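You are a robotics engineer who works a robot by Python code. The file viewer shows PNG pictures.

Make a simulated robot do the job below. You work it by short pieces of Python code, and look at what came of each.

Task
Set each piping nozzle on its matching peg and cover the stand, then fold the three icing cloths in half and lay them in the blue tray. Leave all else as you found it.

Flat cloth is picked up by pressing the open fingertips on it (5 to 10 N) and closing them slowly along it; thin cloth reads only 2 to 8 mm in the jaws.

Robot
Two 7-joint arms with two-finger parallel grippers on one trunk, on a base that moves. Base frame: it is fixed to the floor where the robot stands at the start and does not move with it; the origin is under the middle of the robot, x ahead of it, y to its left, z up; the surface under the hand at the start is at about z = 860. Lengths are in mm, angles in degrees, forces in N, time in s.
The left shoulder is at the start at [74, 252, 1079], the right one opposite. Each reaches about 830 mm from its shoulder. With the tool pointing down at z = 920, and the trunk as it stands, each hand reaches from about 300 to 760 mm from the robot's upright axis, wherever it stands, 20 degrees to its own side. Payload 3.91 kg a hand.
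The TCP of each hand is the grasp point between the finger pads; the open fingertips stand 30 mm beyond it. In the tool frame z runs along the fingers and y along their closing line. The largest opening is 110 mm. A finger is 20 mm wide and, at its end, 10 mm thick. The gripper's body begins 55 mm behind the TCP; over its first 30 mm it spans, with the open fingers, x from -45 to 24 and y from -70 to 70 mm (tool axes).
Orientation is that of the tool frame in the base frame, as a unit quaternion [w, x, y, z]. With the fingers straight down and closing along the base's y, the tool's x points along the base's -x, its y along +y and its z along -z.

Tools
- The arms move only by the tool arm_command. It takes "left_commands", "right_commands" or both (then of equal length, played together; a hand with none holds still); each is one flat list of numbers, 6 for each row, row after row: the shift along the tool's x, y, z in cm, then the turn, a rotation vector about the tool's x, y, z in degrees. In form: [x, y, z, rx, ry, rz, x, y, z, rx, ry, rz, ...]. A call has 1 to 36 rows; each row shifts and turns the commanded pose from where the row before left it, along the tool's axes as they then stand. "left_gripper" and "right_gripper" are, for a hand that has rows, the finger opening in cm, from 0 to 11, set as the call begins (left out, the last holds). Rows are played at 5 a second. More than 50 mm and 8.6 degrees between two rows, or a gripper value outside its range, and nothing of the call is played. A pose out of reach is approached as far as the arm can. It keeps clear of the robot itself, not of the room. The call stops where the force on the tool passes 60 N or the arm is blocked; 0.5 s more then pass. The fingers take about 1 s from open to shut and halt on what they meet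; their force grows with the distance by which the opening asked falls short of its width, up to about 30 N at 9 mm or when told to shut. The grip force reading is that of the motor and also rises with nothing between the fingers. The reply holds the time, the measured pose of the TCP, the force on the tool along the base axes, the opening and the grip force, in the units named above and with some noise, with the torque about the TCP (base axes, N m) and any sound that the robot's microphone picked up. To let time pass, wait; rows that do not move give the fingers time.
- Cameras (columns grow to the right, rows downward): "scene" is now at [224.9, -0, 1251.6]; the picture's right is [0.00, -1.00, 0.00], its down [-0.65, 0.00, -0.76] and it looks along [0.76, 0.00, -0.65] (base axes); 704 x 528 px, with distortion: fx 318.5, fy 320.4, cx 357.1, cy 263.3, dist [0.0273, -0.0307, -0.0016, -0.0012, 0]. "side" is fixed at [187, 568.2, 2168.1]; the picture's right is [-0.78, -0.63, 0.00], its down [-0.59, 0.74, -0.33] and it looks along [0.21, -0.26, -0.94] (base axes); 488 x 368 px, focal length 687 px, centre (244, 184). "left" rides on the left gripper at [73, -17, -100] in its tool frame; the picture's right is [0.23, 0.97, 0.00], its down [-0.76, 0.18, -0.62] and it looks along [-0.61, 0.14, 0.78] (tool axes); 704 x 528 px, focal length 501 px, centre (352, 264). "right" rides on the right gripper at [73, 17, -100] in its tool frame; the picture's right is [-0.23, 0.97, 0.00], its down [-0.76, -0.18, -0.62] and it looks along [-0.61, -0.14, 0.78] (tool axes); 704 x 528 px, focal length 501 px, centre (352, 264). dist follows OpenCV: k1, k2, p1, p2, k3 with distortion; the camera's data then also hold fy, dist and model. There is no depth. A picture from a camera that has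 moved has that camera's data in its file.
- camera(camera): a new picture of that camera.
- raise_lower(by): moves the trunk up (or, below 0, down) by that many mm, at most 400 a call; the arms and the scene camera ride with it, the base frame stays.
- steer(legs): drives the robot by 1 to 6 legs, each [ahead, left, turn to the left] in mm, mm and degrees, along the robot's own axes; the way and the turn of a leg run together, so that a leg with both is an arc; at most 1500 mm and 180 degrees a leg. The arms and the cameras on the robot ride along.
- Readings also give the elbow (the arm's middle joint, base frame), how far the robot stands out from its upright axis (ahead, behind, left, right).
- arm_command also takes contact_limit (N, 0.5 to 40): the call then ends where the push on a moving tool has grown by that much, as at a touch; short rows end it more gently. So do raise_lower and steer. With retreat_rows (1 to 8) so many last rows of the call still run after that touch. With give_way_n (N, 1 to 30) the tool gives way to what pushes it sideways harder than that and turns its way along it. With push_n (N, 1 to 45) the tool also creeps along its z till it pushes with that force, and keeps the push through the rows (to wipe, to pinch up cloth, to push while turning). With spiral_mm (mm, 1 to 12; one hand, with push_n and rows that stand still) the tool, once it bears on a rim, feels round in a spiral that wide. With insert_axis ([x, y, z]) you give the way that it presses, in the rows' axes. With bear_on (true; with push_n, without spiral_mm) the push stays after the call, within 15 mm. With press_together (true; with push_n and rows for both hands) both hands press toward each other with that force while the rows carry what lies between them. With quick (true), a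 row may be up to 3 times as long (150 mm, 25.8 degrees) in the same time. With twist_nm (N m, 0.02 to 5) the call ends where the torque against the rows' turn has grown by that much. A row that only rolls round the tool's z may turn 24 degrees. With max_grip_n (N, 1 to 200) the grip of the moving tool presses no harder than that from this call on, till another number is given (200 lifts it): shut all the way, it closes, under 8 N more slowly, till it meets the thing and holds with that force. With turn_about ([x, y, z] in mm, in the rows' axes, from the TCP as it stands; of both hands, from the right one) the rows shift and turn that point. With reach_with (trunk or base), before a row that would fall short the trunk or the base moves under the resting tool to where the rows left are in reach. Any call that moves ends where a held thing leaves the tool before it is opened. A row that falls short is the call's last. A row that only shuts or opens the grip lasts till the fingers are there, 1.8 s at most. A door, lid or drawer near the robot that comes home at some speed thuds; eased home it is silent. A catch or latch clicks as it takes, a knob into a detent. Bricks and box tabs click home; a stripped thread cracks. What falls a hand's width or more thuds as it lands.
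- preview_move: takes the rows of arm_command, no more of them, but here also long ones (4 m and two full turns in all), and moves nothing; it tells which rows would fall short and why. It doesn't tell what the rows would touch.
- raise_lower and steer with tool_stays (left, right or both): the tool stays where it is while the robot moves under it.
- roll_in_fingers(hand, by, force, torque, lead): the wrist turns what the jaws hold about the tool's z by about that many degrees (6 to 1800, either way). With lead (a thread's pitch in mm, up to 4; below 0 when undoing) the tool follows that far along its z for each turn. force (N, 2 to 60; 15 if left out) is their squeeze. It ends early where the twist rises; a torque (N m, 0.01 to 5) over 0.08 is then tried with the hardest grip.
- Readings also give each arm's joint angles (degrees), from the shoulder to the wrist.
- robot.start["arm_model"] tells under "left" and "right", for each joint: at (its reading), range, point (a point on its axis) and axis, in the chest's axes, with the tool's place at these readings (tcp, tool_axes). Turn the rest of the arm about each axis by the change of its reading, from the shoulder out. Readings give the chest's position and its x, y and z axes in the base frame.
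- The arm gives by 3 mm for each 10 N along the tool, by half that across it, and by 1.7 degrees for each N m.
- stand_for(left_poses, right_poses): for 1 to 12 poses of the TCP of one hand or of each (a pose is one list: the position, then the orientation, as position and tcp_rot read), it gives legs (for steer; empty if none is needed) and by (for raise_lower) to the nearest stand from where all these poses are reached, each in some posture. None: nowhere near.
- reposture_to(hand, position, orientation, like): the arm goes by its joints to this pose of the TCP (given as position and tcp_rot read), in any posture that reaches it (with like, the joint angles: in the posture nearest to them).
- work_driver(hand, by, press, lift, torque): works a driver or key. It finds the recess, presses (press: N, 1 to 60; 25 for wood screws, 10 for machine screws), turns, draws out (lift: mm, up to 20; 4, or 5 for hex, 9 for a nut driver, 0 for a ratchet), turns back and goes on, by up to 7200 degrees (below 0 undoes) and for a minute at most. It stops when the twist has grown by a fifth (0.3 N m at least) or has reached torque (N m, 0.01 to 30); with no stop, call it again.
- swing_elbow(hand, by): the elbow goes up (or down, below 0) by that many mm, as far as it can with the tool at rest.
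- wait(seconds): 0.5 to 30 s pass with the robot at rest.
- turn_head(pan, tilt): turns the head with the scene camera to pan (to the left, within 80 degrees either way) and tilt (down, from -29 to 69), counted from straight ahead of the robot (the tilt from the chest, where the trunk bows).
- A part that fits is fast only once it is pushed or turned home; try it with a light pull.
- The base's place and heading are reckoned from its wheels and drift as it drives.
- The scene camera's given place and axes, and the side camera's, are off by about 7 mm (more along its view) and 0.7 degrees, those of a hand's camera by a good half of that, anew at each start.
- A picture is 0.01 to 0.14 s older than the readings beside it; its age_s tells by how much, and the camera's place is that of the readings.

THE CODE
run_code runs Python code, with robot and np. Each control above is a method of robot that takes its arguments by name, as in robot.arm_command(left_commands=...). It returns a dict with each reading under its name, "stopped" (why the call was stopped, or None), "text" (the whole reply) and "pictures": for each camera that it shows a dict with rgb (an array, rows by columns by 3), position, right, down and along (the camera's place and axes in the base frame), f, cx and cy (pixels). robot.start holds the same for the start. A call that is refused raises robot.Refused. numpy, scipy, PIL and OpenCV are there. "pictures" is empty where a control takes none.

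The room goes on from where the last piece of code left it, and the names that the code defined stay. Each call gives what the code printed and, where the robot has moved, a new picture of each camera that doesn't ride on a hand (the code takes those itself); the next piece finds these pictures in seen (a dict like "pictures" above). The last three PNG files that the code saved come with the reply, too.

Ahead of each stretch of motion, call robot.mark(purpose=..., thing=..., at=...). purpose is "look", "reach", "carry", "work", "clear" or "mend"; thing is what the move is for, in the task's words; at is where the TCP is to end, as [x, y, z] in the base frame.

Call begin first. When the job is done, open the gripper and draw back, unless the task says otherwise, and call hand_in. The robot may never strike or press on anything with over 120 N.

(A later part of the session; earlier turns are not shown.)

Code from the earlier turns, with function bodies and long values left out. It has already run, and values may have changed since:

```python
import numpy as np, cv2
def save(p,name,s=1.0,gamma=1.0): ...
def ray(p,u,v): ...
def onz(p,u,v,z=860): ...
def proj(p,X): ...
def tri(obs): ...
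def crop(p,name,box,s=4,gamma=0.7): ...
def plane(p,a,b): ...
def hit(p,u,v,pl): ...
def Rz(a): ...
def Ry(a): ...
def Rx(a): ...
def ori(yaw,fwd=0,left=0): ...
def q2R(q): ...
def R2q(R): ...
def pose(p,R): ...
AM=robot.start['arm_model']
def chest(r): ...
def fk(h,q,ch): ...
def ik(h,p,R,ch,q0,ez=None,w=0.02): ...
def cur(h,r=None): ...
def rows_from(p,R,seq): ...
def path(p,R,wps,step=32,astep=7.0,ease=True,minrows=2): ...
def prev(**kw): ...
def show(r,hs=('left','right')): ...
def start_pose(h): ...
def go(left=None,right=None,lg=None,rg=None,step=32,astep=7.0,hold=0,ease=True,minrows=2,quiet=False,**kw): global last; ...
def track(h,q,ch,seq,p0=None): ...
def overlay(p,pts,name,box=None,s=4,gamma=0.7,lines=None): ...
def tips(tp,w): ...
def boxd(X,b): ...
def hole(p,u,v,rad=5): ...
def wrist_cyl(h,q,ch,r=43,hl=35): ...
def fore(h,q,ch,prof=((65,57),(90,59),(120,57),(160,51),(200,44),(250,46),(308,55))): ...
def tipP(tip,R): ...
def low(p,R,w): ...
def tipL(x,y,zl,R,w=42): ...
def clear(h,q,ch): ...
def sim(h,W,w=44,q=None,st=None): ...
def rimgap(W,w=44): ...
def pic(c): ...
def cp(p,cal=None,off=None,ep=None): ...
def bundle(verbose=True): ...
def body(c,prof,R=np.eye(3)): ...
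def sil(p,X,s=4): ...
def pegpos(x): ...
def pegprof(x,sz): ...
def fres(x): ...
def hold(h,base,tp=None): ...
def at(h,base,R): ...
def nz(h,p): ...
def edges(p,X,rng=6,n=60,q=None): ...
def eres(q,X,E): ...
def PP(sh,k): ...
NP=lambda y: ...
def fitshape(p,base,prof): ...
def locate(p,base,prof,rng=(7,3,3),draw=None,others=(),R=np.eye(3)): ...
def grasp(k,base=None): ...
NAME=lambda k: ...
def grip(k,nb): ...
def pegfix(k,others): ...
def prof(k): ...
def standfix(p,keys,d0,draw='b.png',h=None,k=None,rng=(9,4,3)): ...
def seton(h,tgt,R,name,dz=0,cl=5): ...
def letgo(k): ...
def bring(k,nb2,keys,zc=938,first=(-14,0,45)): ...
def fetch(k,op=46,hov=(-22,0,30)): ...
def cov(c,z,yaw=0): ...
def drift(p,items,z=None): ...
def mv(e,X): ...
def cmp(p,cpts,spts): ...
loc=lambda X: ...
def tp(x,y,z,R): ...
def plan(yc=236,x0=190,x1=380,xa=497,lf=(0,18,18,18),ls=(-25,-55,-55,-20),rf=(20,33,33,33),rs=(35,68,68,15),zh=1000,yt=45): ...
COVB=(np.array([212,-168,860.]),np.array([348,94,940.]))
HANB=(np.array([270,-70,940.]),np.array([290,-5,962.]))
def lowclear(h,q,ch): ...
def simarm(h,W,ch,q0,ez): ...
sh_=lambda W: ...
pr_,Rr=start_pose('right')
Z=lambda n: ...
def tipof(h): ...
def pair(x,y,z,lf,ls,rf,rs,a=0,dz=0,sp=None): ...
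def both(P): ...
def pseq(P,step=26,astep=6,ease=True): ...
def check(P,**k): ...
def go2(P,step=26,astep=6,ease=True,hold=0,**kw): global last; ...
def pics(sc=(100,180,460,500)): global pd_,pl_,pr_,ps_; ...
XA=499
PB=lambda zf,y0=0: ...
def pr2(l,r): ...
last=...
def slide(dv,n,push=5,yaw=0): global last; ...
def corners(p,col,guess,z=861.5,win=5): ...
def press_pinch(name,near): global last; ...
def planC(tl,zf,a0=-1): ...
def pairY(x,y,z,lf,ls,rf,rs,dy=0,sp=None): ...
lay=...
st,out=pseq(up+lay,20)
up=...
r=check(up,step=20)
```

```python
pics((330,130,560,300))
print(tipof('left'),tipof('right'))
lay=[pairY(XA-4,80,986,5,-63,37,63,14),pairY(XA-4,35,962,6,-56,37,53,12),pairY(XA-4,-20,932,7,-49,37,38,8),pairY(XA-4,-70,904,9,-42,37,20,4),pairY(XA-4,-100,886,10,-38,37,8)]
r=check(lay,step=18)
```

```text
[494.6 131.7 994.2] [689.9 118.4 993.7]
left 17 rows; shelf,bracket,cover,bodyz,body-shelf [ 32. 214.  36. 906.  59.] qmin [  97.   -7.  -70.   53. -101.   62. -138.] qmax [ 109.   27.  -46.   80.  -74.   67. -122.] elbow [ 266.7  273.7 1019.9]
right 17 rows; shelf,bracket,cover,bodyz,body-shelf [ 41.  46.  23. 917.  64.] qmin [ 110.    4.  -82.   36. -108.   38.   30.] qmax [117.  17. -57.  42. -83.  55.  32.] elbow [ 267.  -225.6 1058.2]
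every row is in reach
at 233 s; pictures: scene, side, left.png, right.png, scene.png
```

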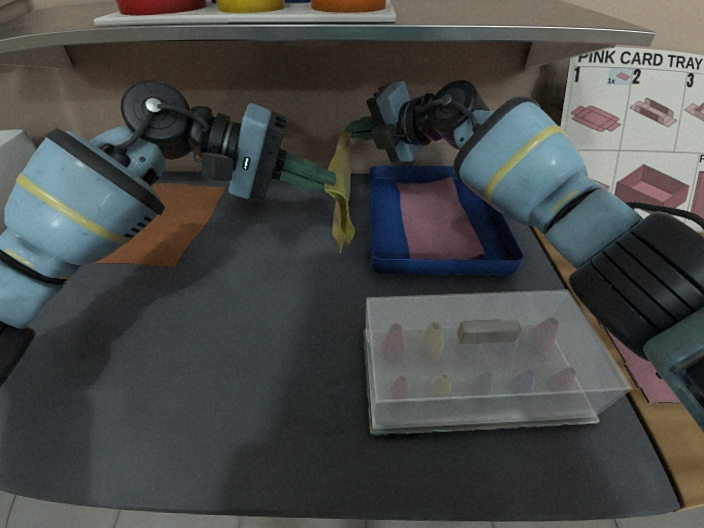

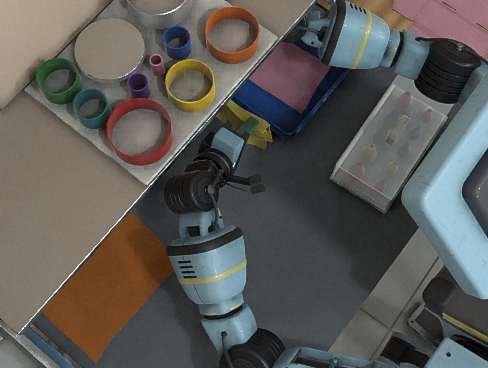

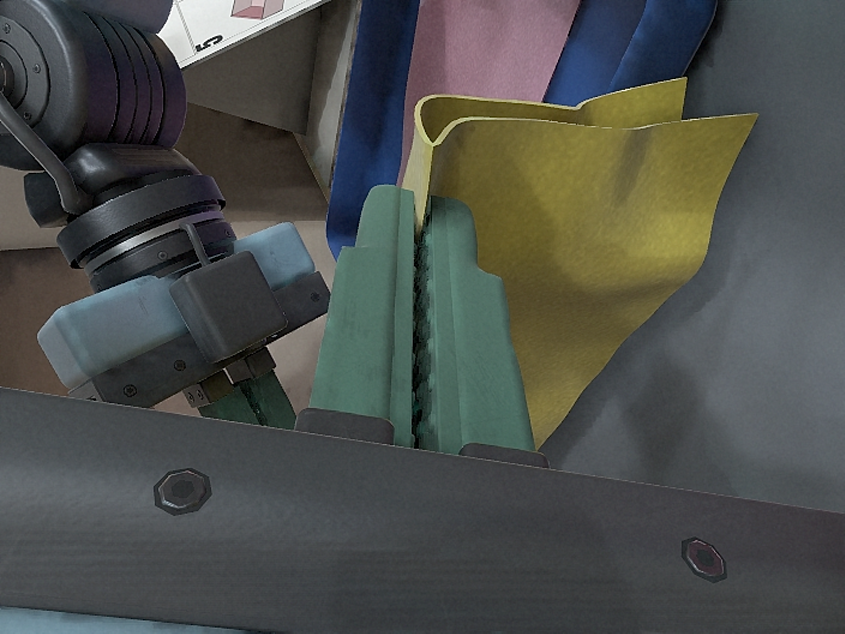

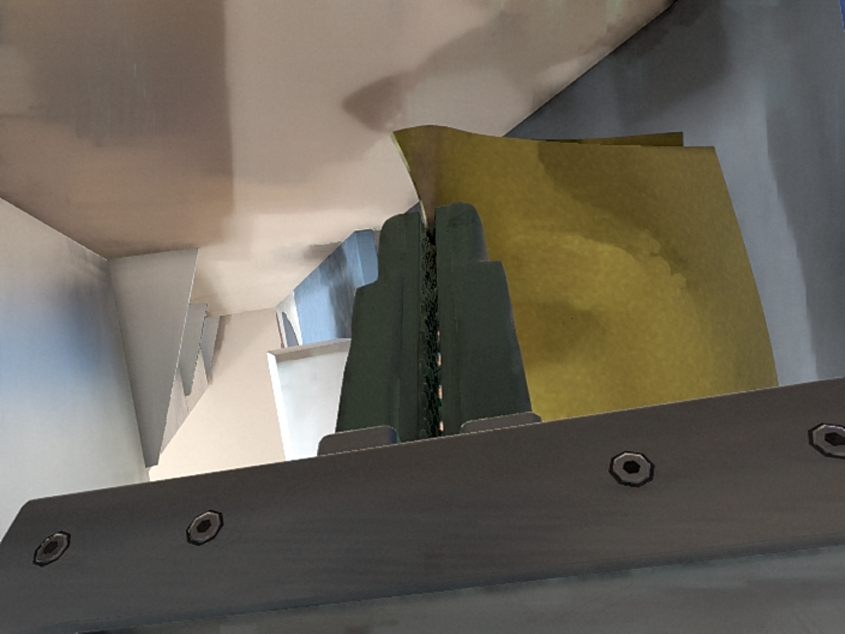

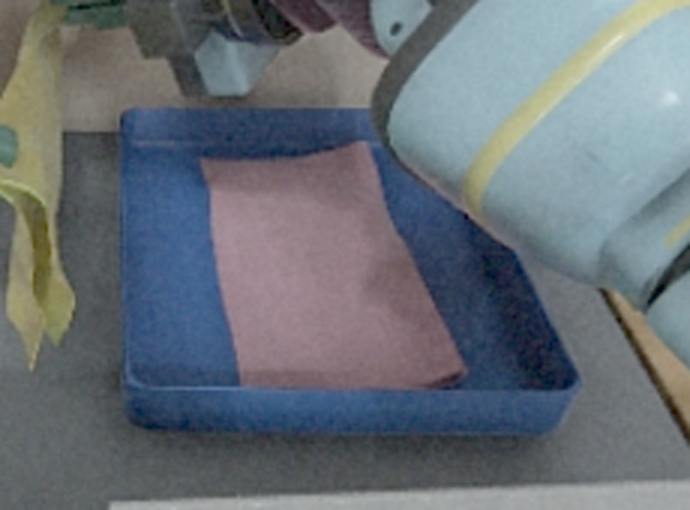

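```python
robot.mark(purpose='carry',thing='yellow icing cloth',at=[float(v) for v in lay[-1][0][0]])
if r[:,[0,1,2,4]].min()>15:
    go2(lay,step=18); pics((330,130,560,300))
```

```text
left [488.6 -81.9 909.8] z [0.171, -0.613, -0.771] F [0.0, 0.3, 0.1] w 2.2 g 30.5 el [267.1, 275.0, 1019.1] q [108.6, -6.7, -70.1, 53.6, -100.4, 61.6, -122.3]
right [ 673.4 -103.   910. ] z [0.601, 0.114, -0.791] F [-1.0, -0.2, -0.3] w 2.4 g 11.9 el [267.0, -225.2, 1057.9] q [116.6, 15.8, -82.1, 41.3, -108.2, 54.7, 30.2]
t 237.1 stopped None ["left joints allow a turn about the tool's z of: [50.0, -300.0]", "right joints allow a turn about the tool's z of: [140.0, -200.0]"] chest [-74.1, 93.3, 1090.3] base [-128.9, 95.3, -0.7]
at 237 s; pictures: scene, side, left.png, right.png, scene.png
```

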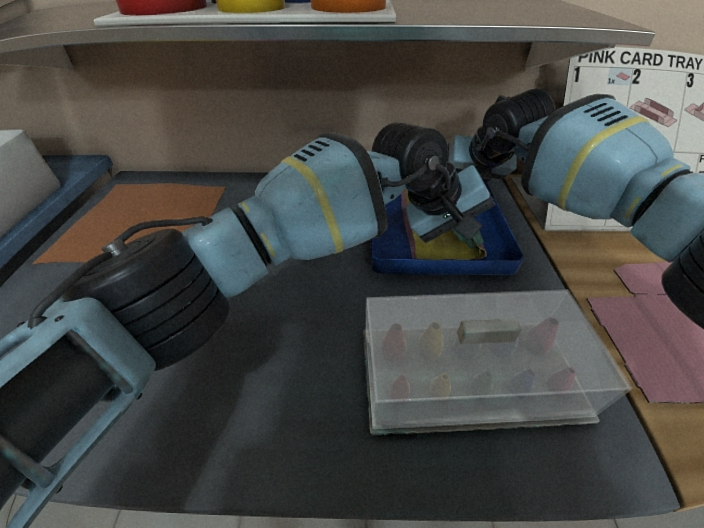

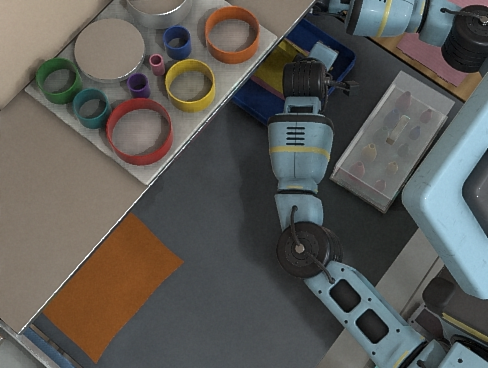

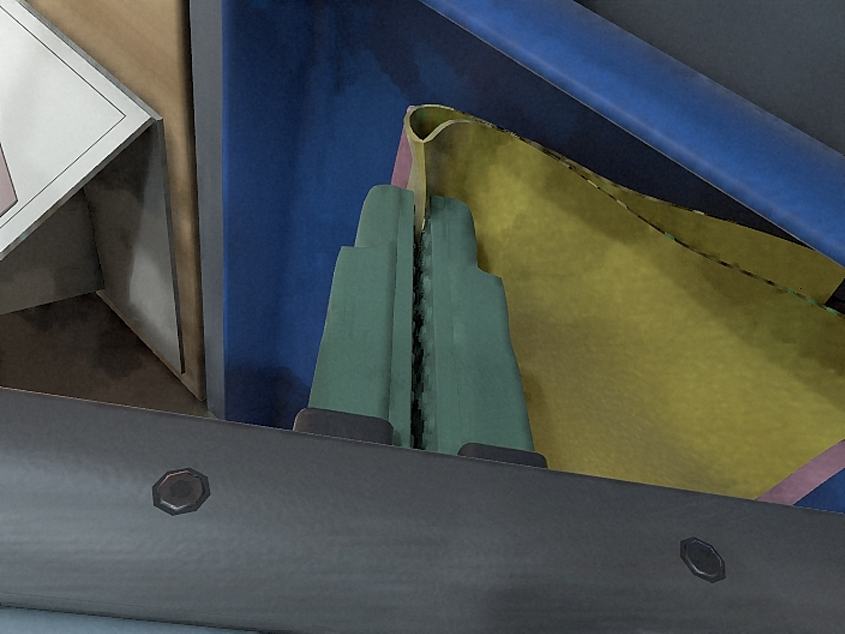

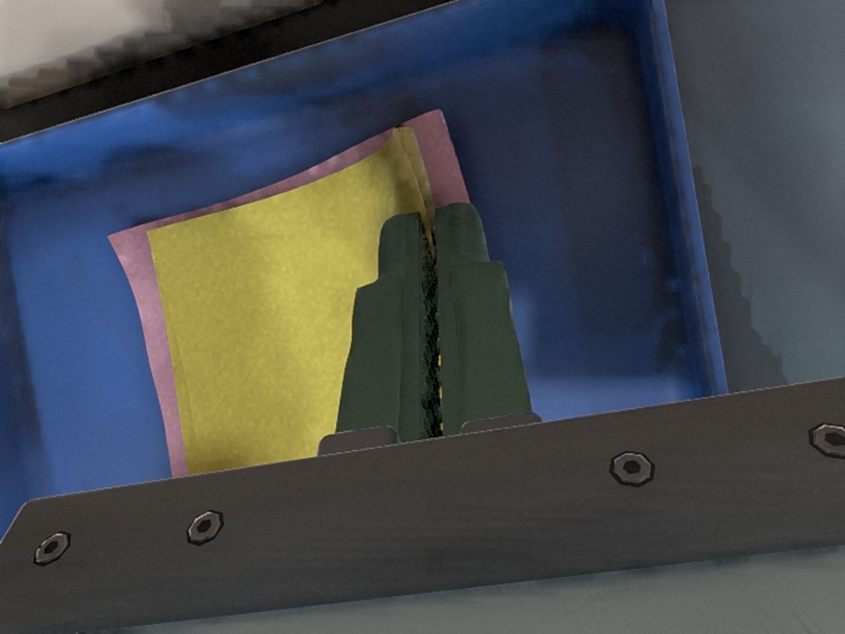

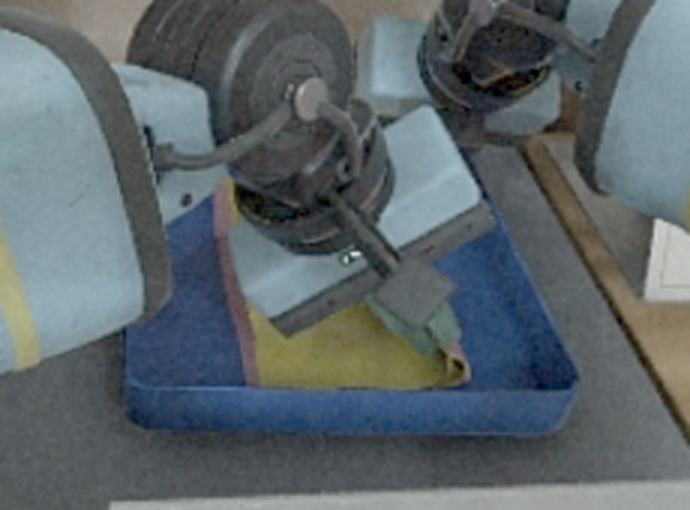

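```python
crop(pl_,'left.png',(480,100,704,440),3,0.7)
crop(pd_,'side.png',(220,20,370,150),5,0.6)
c=cp(pl_)
for uv in [(688,252),(703,232),(700,265),(635,413),(703,370),(520,150),(560,200)]:
    print(uv,onz(c,*uv,869).round())
c=cp(pr_)
for uv in [(122,193),(90,196),(158,395),(142,395),(367,92),(335,105)]:
    print(uv,onz(c,*uv,869).round())
```

```text
(688, 252) [464. -22. 869.]
(703, 232) [458. -23. 869.]
(700, 265) [465. -19. 869.]
(635, 413) [512.  -1. 869.]
(703, 370) [487.  -1. 869.]
(520, 150) [464. -66. 869.]
(560, 200) [470. -51. 869.]
(122, 193) [716.   2. 869.]
(90, 196) [718.  18. 869.]
(158, 395) [633.   3. 869.]
(142, 395) [634.  10. 869.]
(367, 92) [ 730. -104.  869.]
(335, 105) [729. -91. 869.]
at 237 s; pictures: left.png, side.png
```

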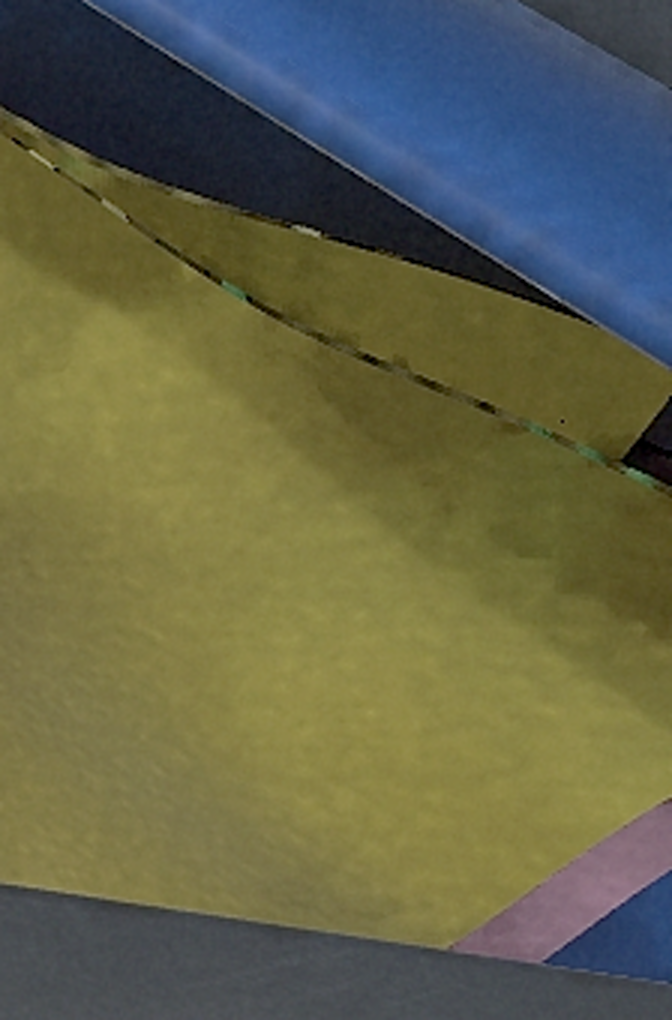

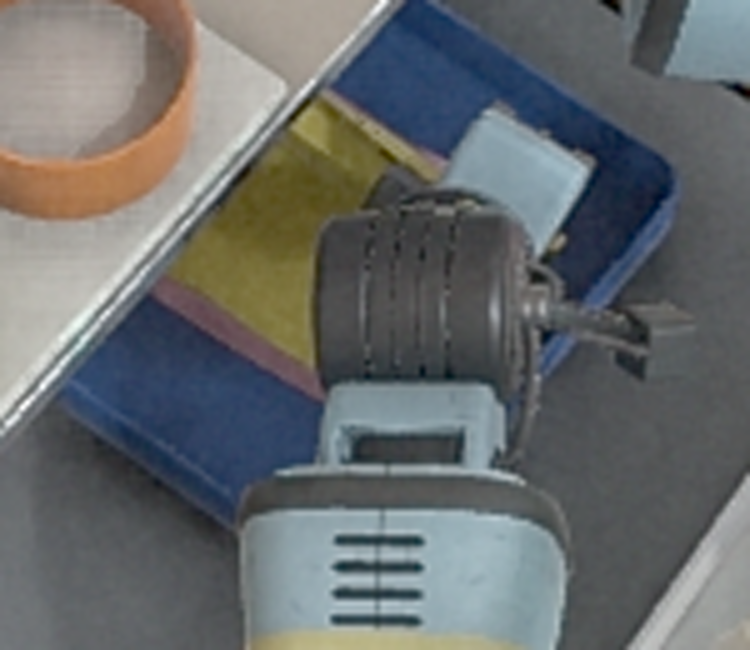

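```python
print(COVB,HANB)
def simseq(h,q,start,W,step=20,astep=5):
    ch=chest(last);seq=path(*start,W,step,astep);o=track(h,q,ch,seq);A=np.array([x[0] for x in o])
    M=np.array([[*clear(h,x[0],ch),*lowclear(h,x[0],ch)] for x in o])
    err=np.linalg.norm(fk(h,o[-1][0],ch)[0]-seq[-1][0])
    print(h,len(o),'shelf,brk,cover,bodyz,body-shelf',M.min(0).round(),'q',o[-1][0].round(),'el',o[-1][1][3].round(),'err',round(err,1),'min',A.min(0).round(),'max',A.max(0).round())
    return o[-1][0],W[-1]
T=lambda x,y,z,yaw,f,l:tipP((x,y,z),ori(yaw,f,l))
qL=last['left_joint angles'];qR=last['right_joint angles'];sL=start_pose('left');sR=start_pose('right')
qL,sL=simseq('left',qL,sL,[T(495,-122,888,0,10,-38),T(492,-126,909,0,11,-40)])
qR,sR=simseq('right',qR,sR,[T(691,-127,885,180,36,4),T(677,-131,903,180,37,4)])
qL,sL=simseq('left',qL,sL,[T(482,-95,945,0,13,-38),T(465,60,965,0,17,-26),T(480,300,940,0,20,-7),T(516,439,893,0,20,0)])
qR,sR=simseq('right',qR,sR,[T(610,-125,920,180,39,4),T(530,-108,948,180,37,7),T(480,-90,975,180,31,8),T(450,-70,985,180,26,5)])
qL,sL=simseq('left',qL,sL,[T(523,439,867.5,0,20,0)])
qL,sL=simseq('left',qL,sL,[T(523-232,439-273,867.5,0,20,0)])
qL,sL=simseq('left',qL,sL,[T(286,168,890,0,19,0),T(264,255,895,0,10,0),T(268,255,866,0,10,0)])
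qR,sR=simseq('right',qR,sR,[T(452,60,985,180,27,5),T(445,220,925,180,28,0),T(462,252,869,180,28,0)])
print(AM['left']['range'],AM['right']['range'])
```

```text
(array([ 212., -168.,  860.]), array([348.,  94., 940.])) (array([270., -70., 940.]), array([290.,  -5., 962.]))
left 5 shelf,brk,cover,bodyz,body-shelf [ 59. 191.  36. 906. 119.] q [ 111.  -10.  -69.   51. -101.   61. -120.] el [ 264.  255. 1031.] err 0.0 min [ 109.  -11.  -70.   48. -101.   61. -123.] max [ 111.   -8.  -69.   51. -100.   62. -120.]
right 5 shelf,brk,cover,bodyz,body-shelf [ 36.  40.  70. 918.  86.] q [ 119.   22.  -84.   50. -111.   58.   33.] el [ 259. -259. 1068.] err 0.0 min [ 117.   16.  -84.   40. -111.   55.   28.] max [ 119.   22.  -82.   50. -108.   58.   33.]
left 32 shelf,brk,cover,bodyz,body-shelf [ 31. 168.  40. 933.  64.] q [ 114.   52.  -76.   87. -106.   81. -145.] el [ 174.  589. 1060.] err 0.0 min [ 111.   -9.  -76.   53. -106.   61. -145.] max [ 118.   52.  -70.   98. -101.   86. -106.]
right 15 shelf,brk,cover,bodyz,body-shelf [ 26.  43.  90. 940.  20.] q [ 128.   40.  -82.  106. -103.   86.   67.] el [ 209. -353. 1119.] err 0.0 min [ 119.   24.  -86.   55. -118.   59.   36.] max [ 128.   44.  -82.  106. -103.   86.   67.]
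left 2 shelf,brk,cover,bodyz,body-shelf [ 44. 170. 299. 939. 162.] q [ 112.   51.  -77.   86. -107.   78. -146.] el [ 177.  585. 1050.] err 0.0 min [ 112.   51.  -77.   86. -107.   78. -146.] max [ 113.   52.  -77.   87. -107.   80. -145.]
left 20 shelf,brk,cover,bodyz,body-shelf [ 56. 179.   2. 939. 175.] q [ 111.   28.  -82.  130. -114.  102.  -81.] el [ 252.  470. 1032.] err 0.0 min [ 111.   28.  -82.   88. -114.   79. -144.] max [ 112.   53.  -77.  130. -108.  102.  -81.]
left 10 shelf,brk,cover,bodyz,body-shelf [189. 259.   9. 946. 257.] q [ 109.   45.  -76.  136. -103.  100.  -92.] el [ 199.  558. 1032.] err 0.0 min [ 109.   27.  -81.  130. -112.  100.  -92.] max [113.  45. -73. 136. -98. 104. -81.]
right 21 shelf,brk,cover,bodyz,body-shelf [ 93. 123.  57. 923.  31.] q [ 121.  -17.  -94.   59. -115.   80.   78.] el [ 251.  -37. 1080.] err 0.0 min [ 121.  -17.  -94.   59. -115.   80.   68.] max [ 130.   39.  -82.  106. -103.   88.   82.]
[[-66.0, 170.0], [-23.0, 147.0], [-147.0, 147.0], [2.0, 144.0], [-164.0, 164.0], [-115.0, 115.0], [-172.0, 172.0]] [[-66.0, 170.0], [-23.0, 147.0], [-147.0, 147.0], [2.0, 144.0], [-164.0, 164.0], [-115.0, 115.0], [-172.0, 172.0]]
at 237 s; pictures: none, as the robot has not moved
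```

```python
P1_=[pr2((495,-121,888,0,10,-38),(691,-126,885,180,36,4)),pr2((492,-126,909,0,11,-40),(677,-131,903,180,37,4))]
r=check(P1_,step=12)
robot.mark(purpose='clear',thing='yellow icing cloth',at=[float(v) for v in P1_[-1][0][0]])
last=robot.arm_command(left_commands=Z(1),right_commands=Z(1),left_gripper=1.8,right_gripper=1.8)
go2(P1_,step=12);pics((330,130,560,300))
```

```text
left 6 rows; shelf,bracket,cover,bodyz,body-shelf [ 59. 191.  36. 906. 119.] qmin [ 109.  -11.  -70.   47. -101.   60. -123.] qmax [ 111.   -8.  -69.   52. -100.   62. -120.] elbow [ 263.9  255.2 1031.3]
right 6 rows; shelf,bracket,cover,bodyz,body-shelf [ 36.  40.  69. 917.  86.] qmin [ 117.   16.  -84.   40. -111.   55.   27.] qmax [ 119.   22.  -82.   50. -108.   58.   33.] elbow [ 258.7 -259.3 1068.5]
every row is in reach
left [ 485.  -107.3  931.8] z [0.186, -0.632, -0.752] F [-0.7, 0.6, 0.1] w 18.2 g 0.1 el [264.0, 256.0, 1032.0] q [110.7, -10.1, -69.6, 51.0, -100.6, 60.6, -120.2]
right [ 659.2 -132.5  926.6] z [0.6, 0.056, -0.798] F [-0.7, -0.1, -0.6] w 18.4 g 0.0 el [259.1, -258.8, 1068.1] q [118.4, 21.9, -83.8, 50.3, -110.7, 58.3, 32.9]
t 239.5 stopped None ["left joints allow a turn about the tool's z of: [50.0, -300.0]", "right joints allow a turn about the tool's z of: [140.0, -200.0]"] chest [-74.1, 93.4, 1090.3] base [-128.9, 95.3, -0.7]
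at 240 s; pictures: scene, side, left.png, right.png, scene.png
```

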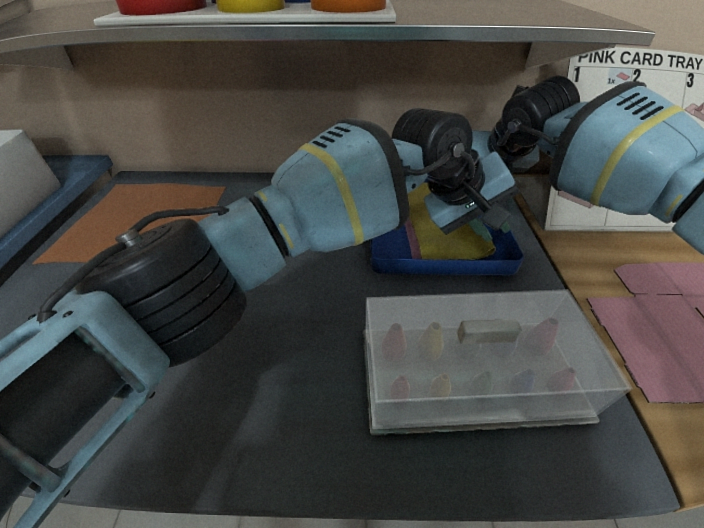

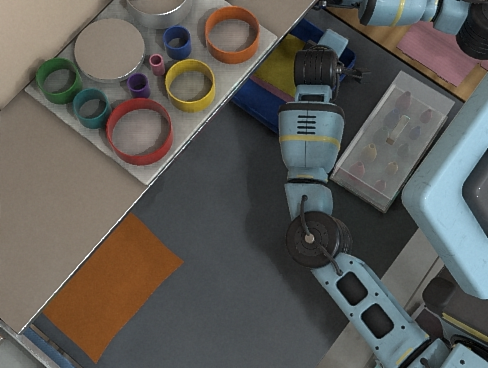

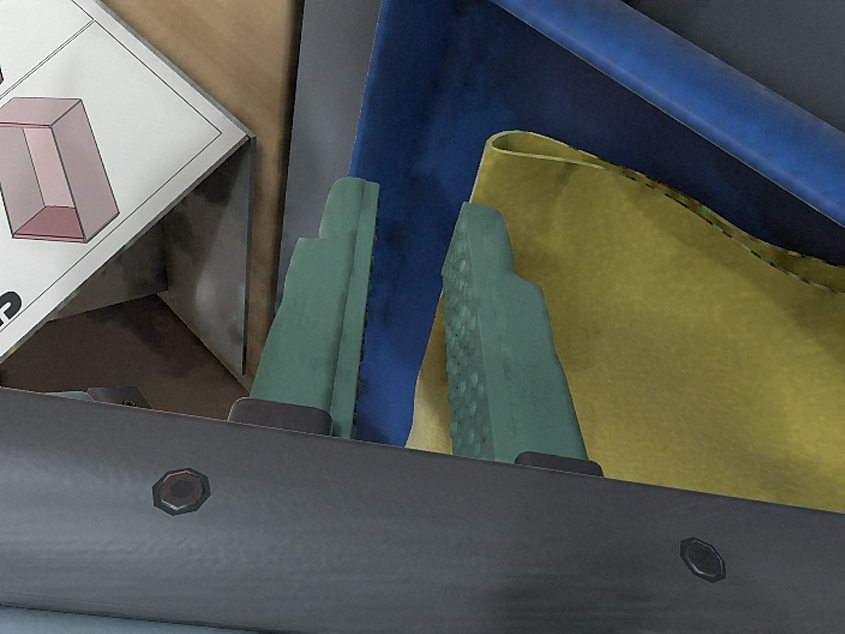

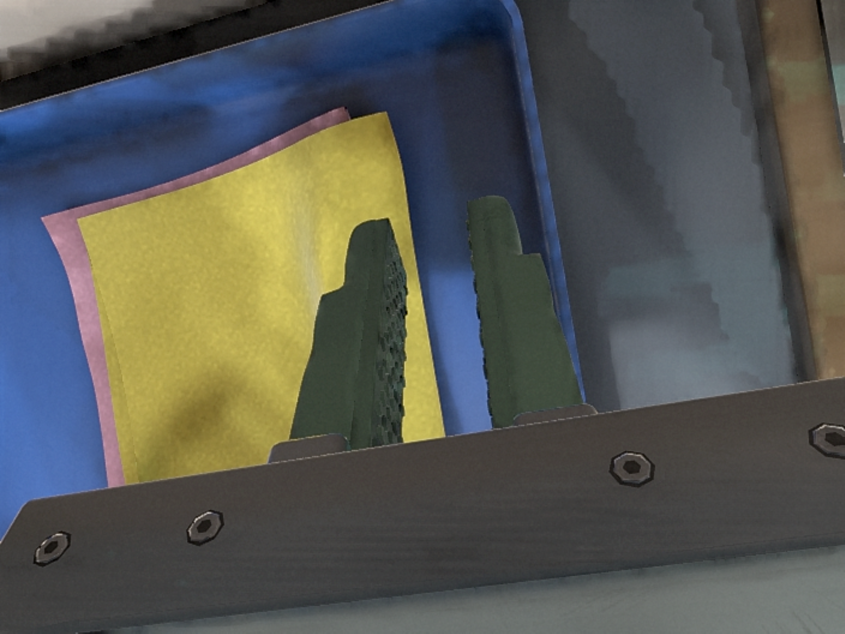

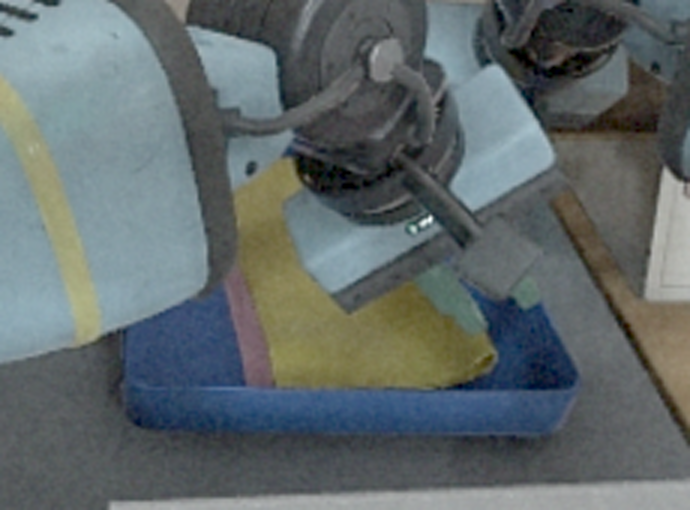

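```python
P2_=[pr2((482,-95,945,0,13,-38),(640,-128,913,180,38,4)),pr2((465,60,965,0,17,-26),(560,-114,938,180,38,6)),pr2((478,300,940,0,20,-7),(485,-90,972,180,32,8)),pr2((503,447,890,0,20,0),(450,-70,985,180,26,5))]
r=check(P2_,step=34)
if r[:,[0,1,2,4]].min()>15:
    robot.mark(purpose='reach',thing='orange icing cloth',at=[float(v) for v in P2_[-1][0][0]])
    go2(P2_,step=34,left_gripper=5,right_gripper=5);pics((330,130,560,300))
```

```text
left 20 rows; shelf,bracket,cover,bodyz,body-shelf [ 31. 170.  42. 937.  64.] qmin [ 112.   -8.  -77.   54. -106.   62. -144.] qmax [ 118.   55.  -70.   99. -101.   86. -106.] elbow [ 161.9  599.2 1059.4]
right 20 rows; shelf,bracket,cover,bodyz,body-shelf [ 22.  43.  89. 941.  20.] qmin [ 119.   25.  -85.   56. -118.   59.   37.] qmax [ 128.   43.  -81.  106. -103.   86.   67.] elbow [ 209.6 -352.8 1118.5]
every row is in reach
left [494.3 446.5 918.4] z [0.341, -0.0, -0.94] F [-0.4, 0.6, -0.3] w 50.2 g 0.0 el [163.1, 598.0, 1061.0] q [113.8, 54.8, -76.9, 90.1, -105.6, 80.8, -144.8]
right [ 437.   -72.3 1012.2] z [0.439, 0.08, -0.895] F [-0.6, -0.5, -0.5] w 50.4 g 0.1 el [210.0, -352.8, 1118.1] q [127.7, 39.9, -80.9, 106.5, -103.1, 86.3, 66.8]
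t 244.1 stopped None ["left joints allow a turn about the tool's z of: [20.0, -320.0]", "right joints allow a turn about the tool's z of: [120.0, -240.0]"] chest [-74.4, 93.3, 1091.5] base [-128.9, 95.3, -0.7]
at 244 s; pictures: scene, side, left.png, right.png, scene.png
```

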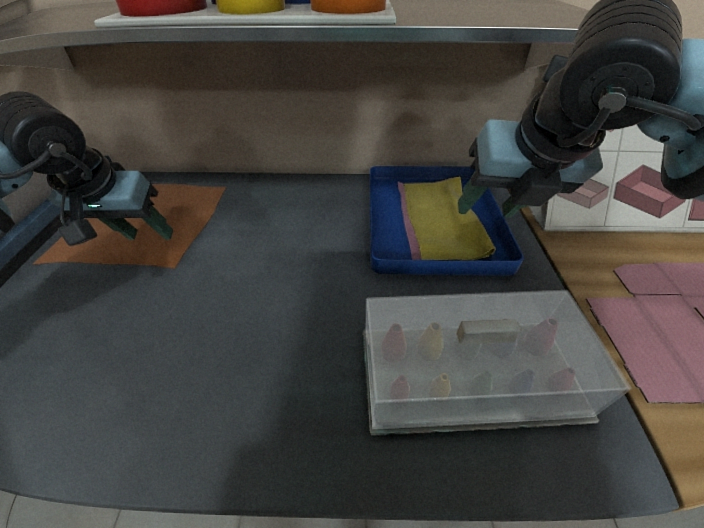

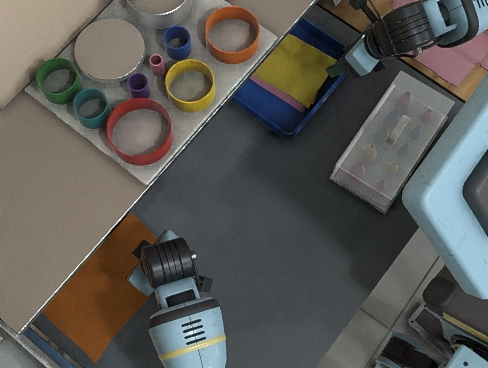

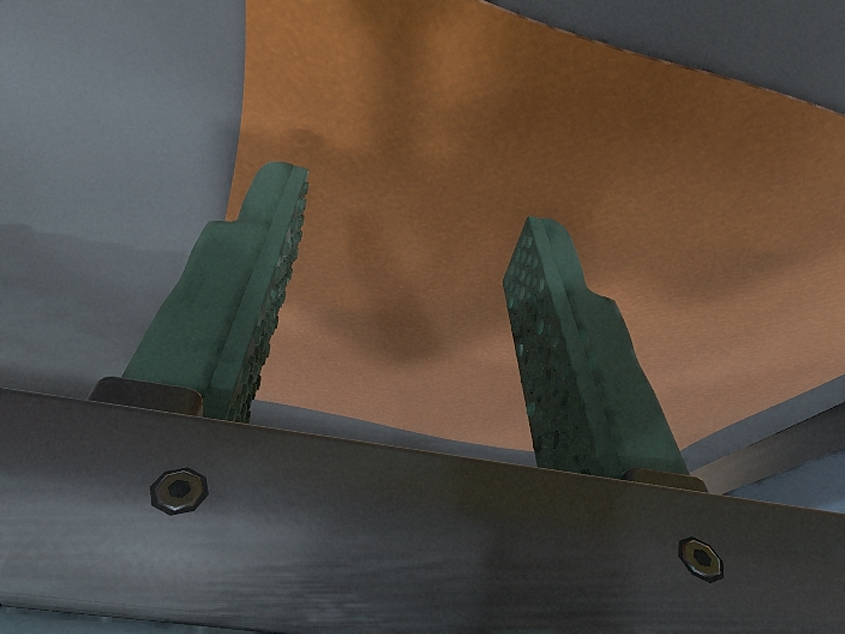

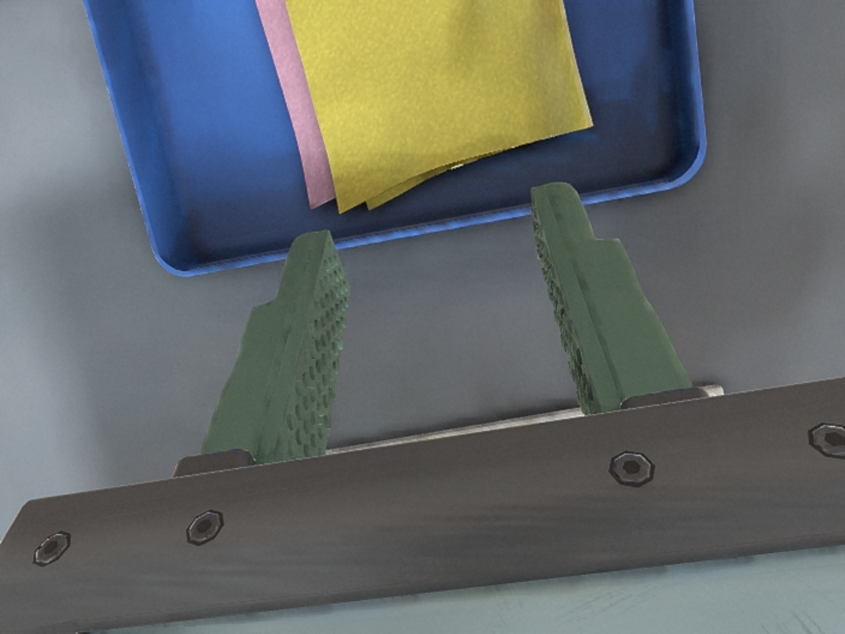

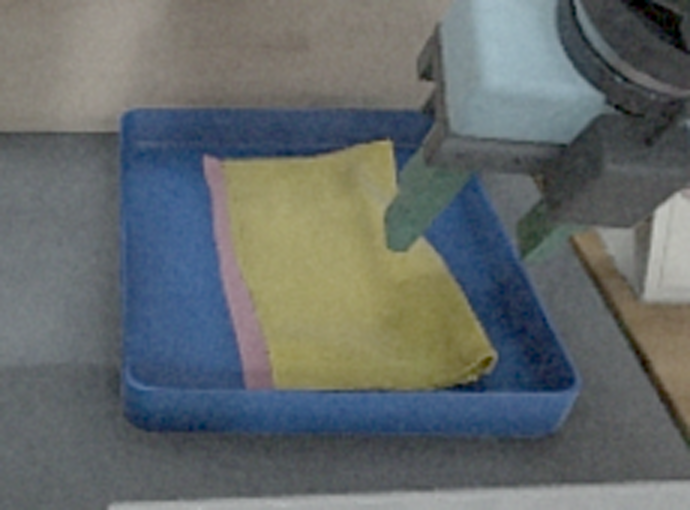

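```python
c=cp(pl_)
for uv in [(246,2),(240,120),(228,205),(490,2),(660,60),(843,115)]:
    print(uv,onz(c,uv[0]/1.2,uv[1]/1.2,861.5).round())
c=cp(pr_)
for uv in [(340,213),(369,209),(592,126),(310,208)]:
    print(uv,onz(c,uv[0]/1.2,uv[1]/1.2,868).round())
```

```text
(246, 2) [477. 401. 862.]
(240, 120) [510. 398. 862.]
(228, 205) [546. 393. 862.]
(490, 2) [463. 452. 862.]
(660, 60) [466. 492. 862.]
(843, 115) [468. 541. 862.]
(340, 213) [461.  -7. 868.]
(369, 209) [460. -21. 868.]
(592, 126) [ 476. -124.  868.]
(310, 208) [466.   7. 868.]
at 244 s; pictures: none, as the robot has not moved
```

```python
w=T(508,446,867.8,0,20,0)
robot.mark(purpose='reach',thing='orange icing cloth',at=[float(v) for v in w[0]])
go(left=[w],step=12)
p,R=cur('left')
robot.mark(purpose='work',thing='orange icing cloth',at=[float(v) for v in p+[-231,-265,0]])
slide([-231,-265,0],20)
pics((100,180,460,500))
```

```text
left [499.5 445.8 895.8] z [0.339, -0.002, -0.941] F [-0.6, 0.7, 0.0] w 50.2 g 0.0 el [166.0, 595.0, 1052.1] q [111.7, 54.0, -77.5, 88.7, -106.8, 78.4, -144.9]
t 245.0 stopped None ["left joints allow a turn about the tool's z of: [20.0, -350.0]"] chest [-74.3, 93.2, 1091.4] base [-128.9, 95.3, -0.7]
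left [276.2 184.3 891.2] z [0.369, 0.005, -0.929] F [10.0, 9.4, 20.4] w 49.7 g 0.0 el [243.0, 484.7, 1020.0] q [108.5, 30.5, -80.7, 133.8, -117.6, 103.8, -81.3]
t 250.0 stopped None ["left joints allow a turn about the tool's z of: [100.0, -260.0]"] chest [-74.3, 93.7, 1091.4] base [-128.9, 95.3, -0.7]
at 250 s; pictures: scene, side, left.png, right.png, scene.png
```

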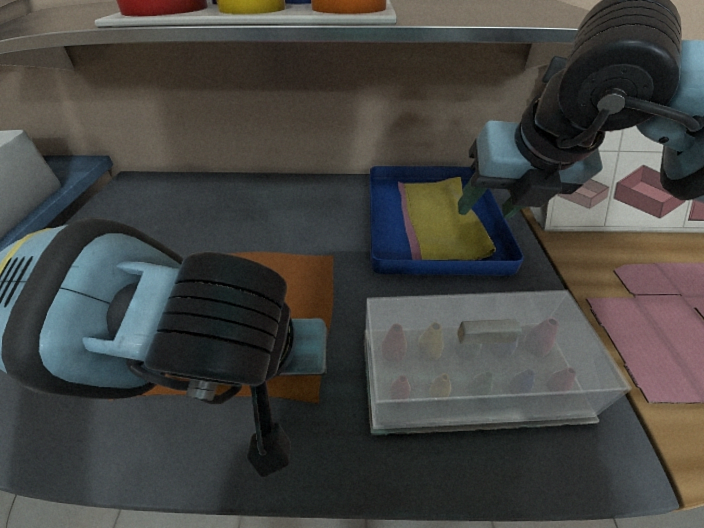

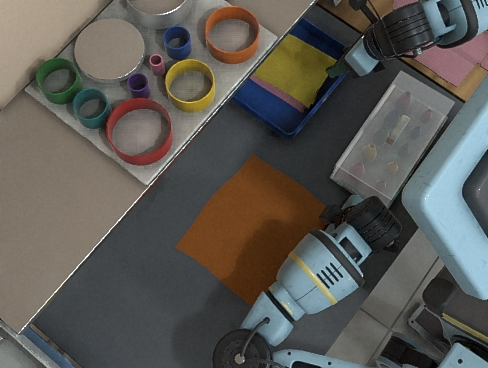

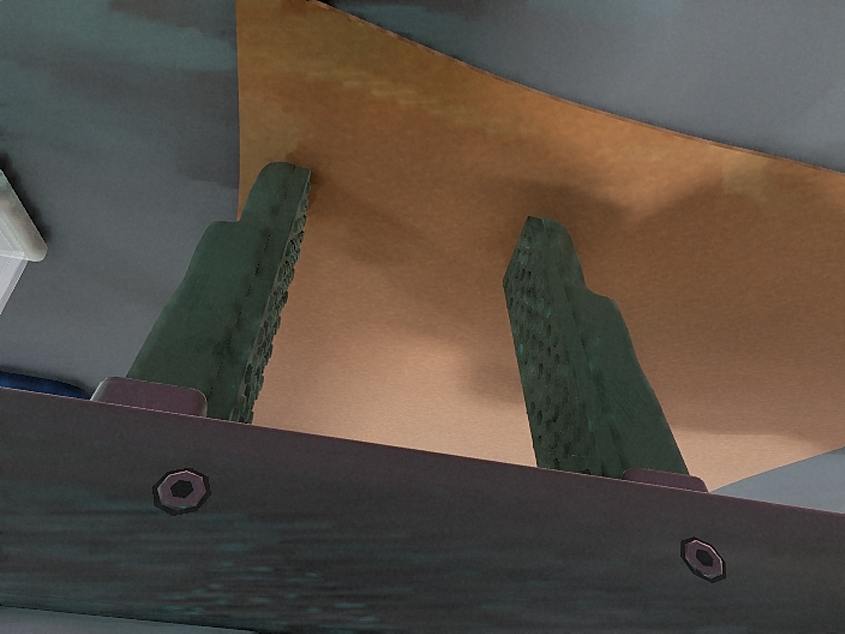

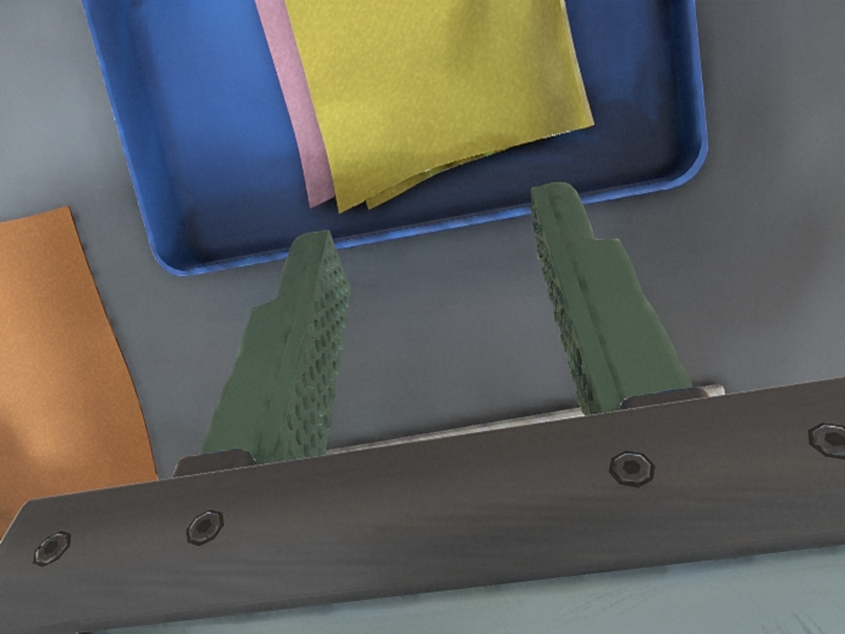

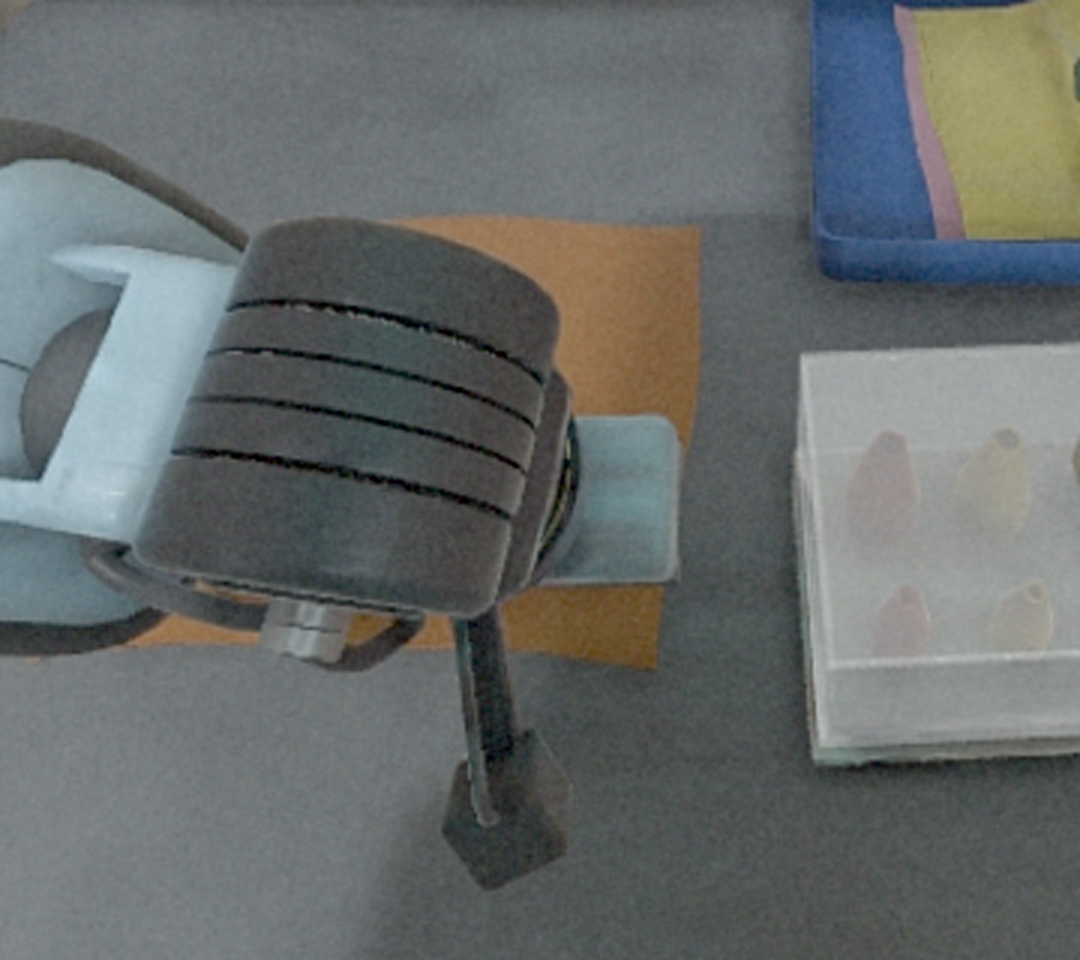

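```python
crop(ps_,'scene.png',(60,330,200,430),7,0.5)
crop(pd_,'side.png',(160,140,350,330),5,0.6)
print('scene', [onz(cp(ps_),*uv,861.5).round(1) for uv in [(333.5,256),(318.7,402.7),(260,251.6),(230,395)]])
print('side', [onz(cp(pd_),*uv,861.5).round(1) for uv in [(255,155),(176,246),(250,304),(322,203),(211,197)]])
c=cp(pl_)
for uv in [(236,2),(239,200),(322,2),(600,110),(843,172)]:
    print(uv,onz(c,uv[0]/1.2,uv[1]/1.2,861.5).round())
c=cp(pr_)
for uv in [(69,207),(2,222),(157,480)]:
    print(uv,onz(c,uv[0]/1.2,uv[1]/1.2,861.5).round())
print(tipof('left'))
```

```text
scene [array([490.8, 144.8, 861.5]), array([241.6, 144.3, 861.5]), array([500.1, 274.3, 861.5]), array([249.1, 250.6, 861.5])]
side [array([487.9, 146.8, 861.5]), array([491.2, 393.2, 861.5]), array([308. , 392.4, 861.5]), array([319.6, 144.8, 861.5]), array([501.3, 272.7, 861.5])]
(236, 2) [241. 144. 862.]
(239, 200) [294. 143. 862.]
(322, 2) [237. 158. 862.]
(600, 110) [244. 211. 862.]
(843, 172) [244. 264. 862.]
(69, 207) [492. 139. 862.]
(2, 222) [492. 182. 862.]
(157, 480) [335. 138. 862.]
[287.3 184.5 863.3]
at 250 s; pictures: scene.png, side.png
```

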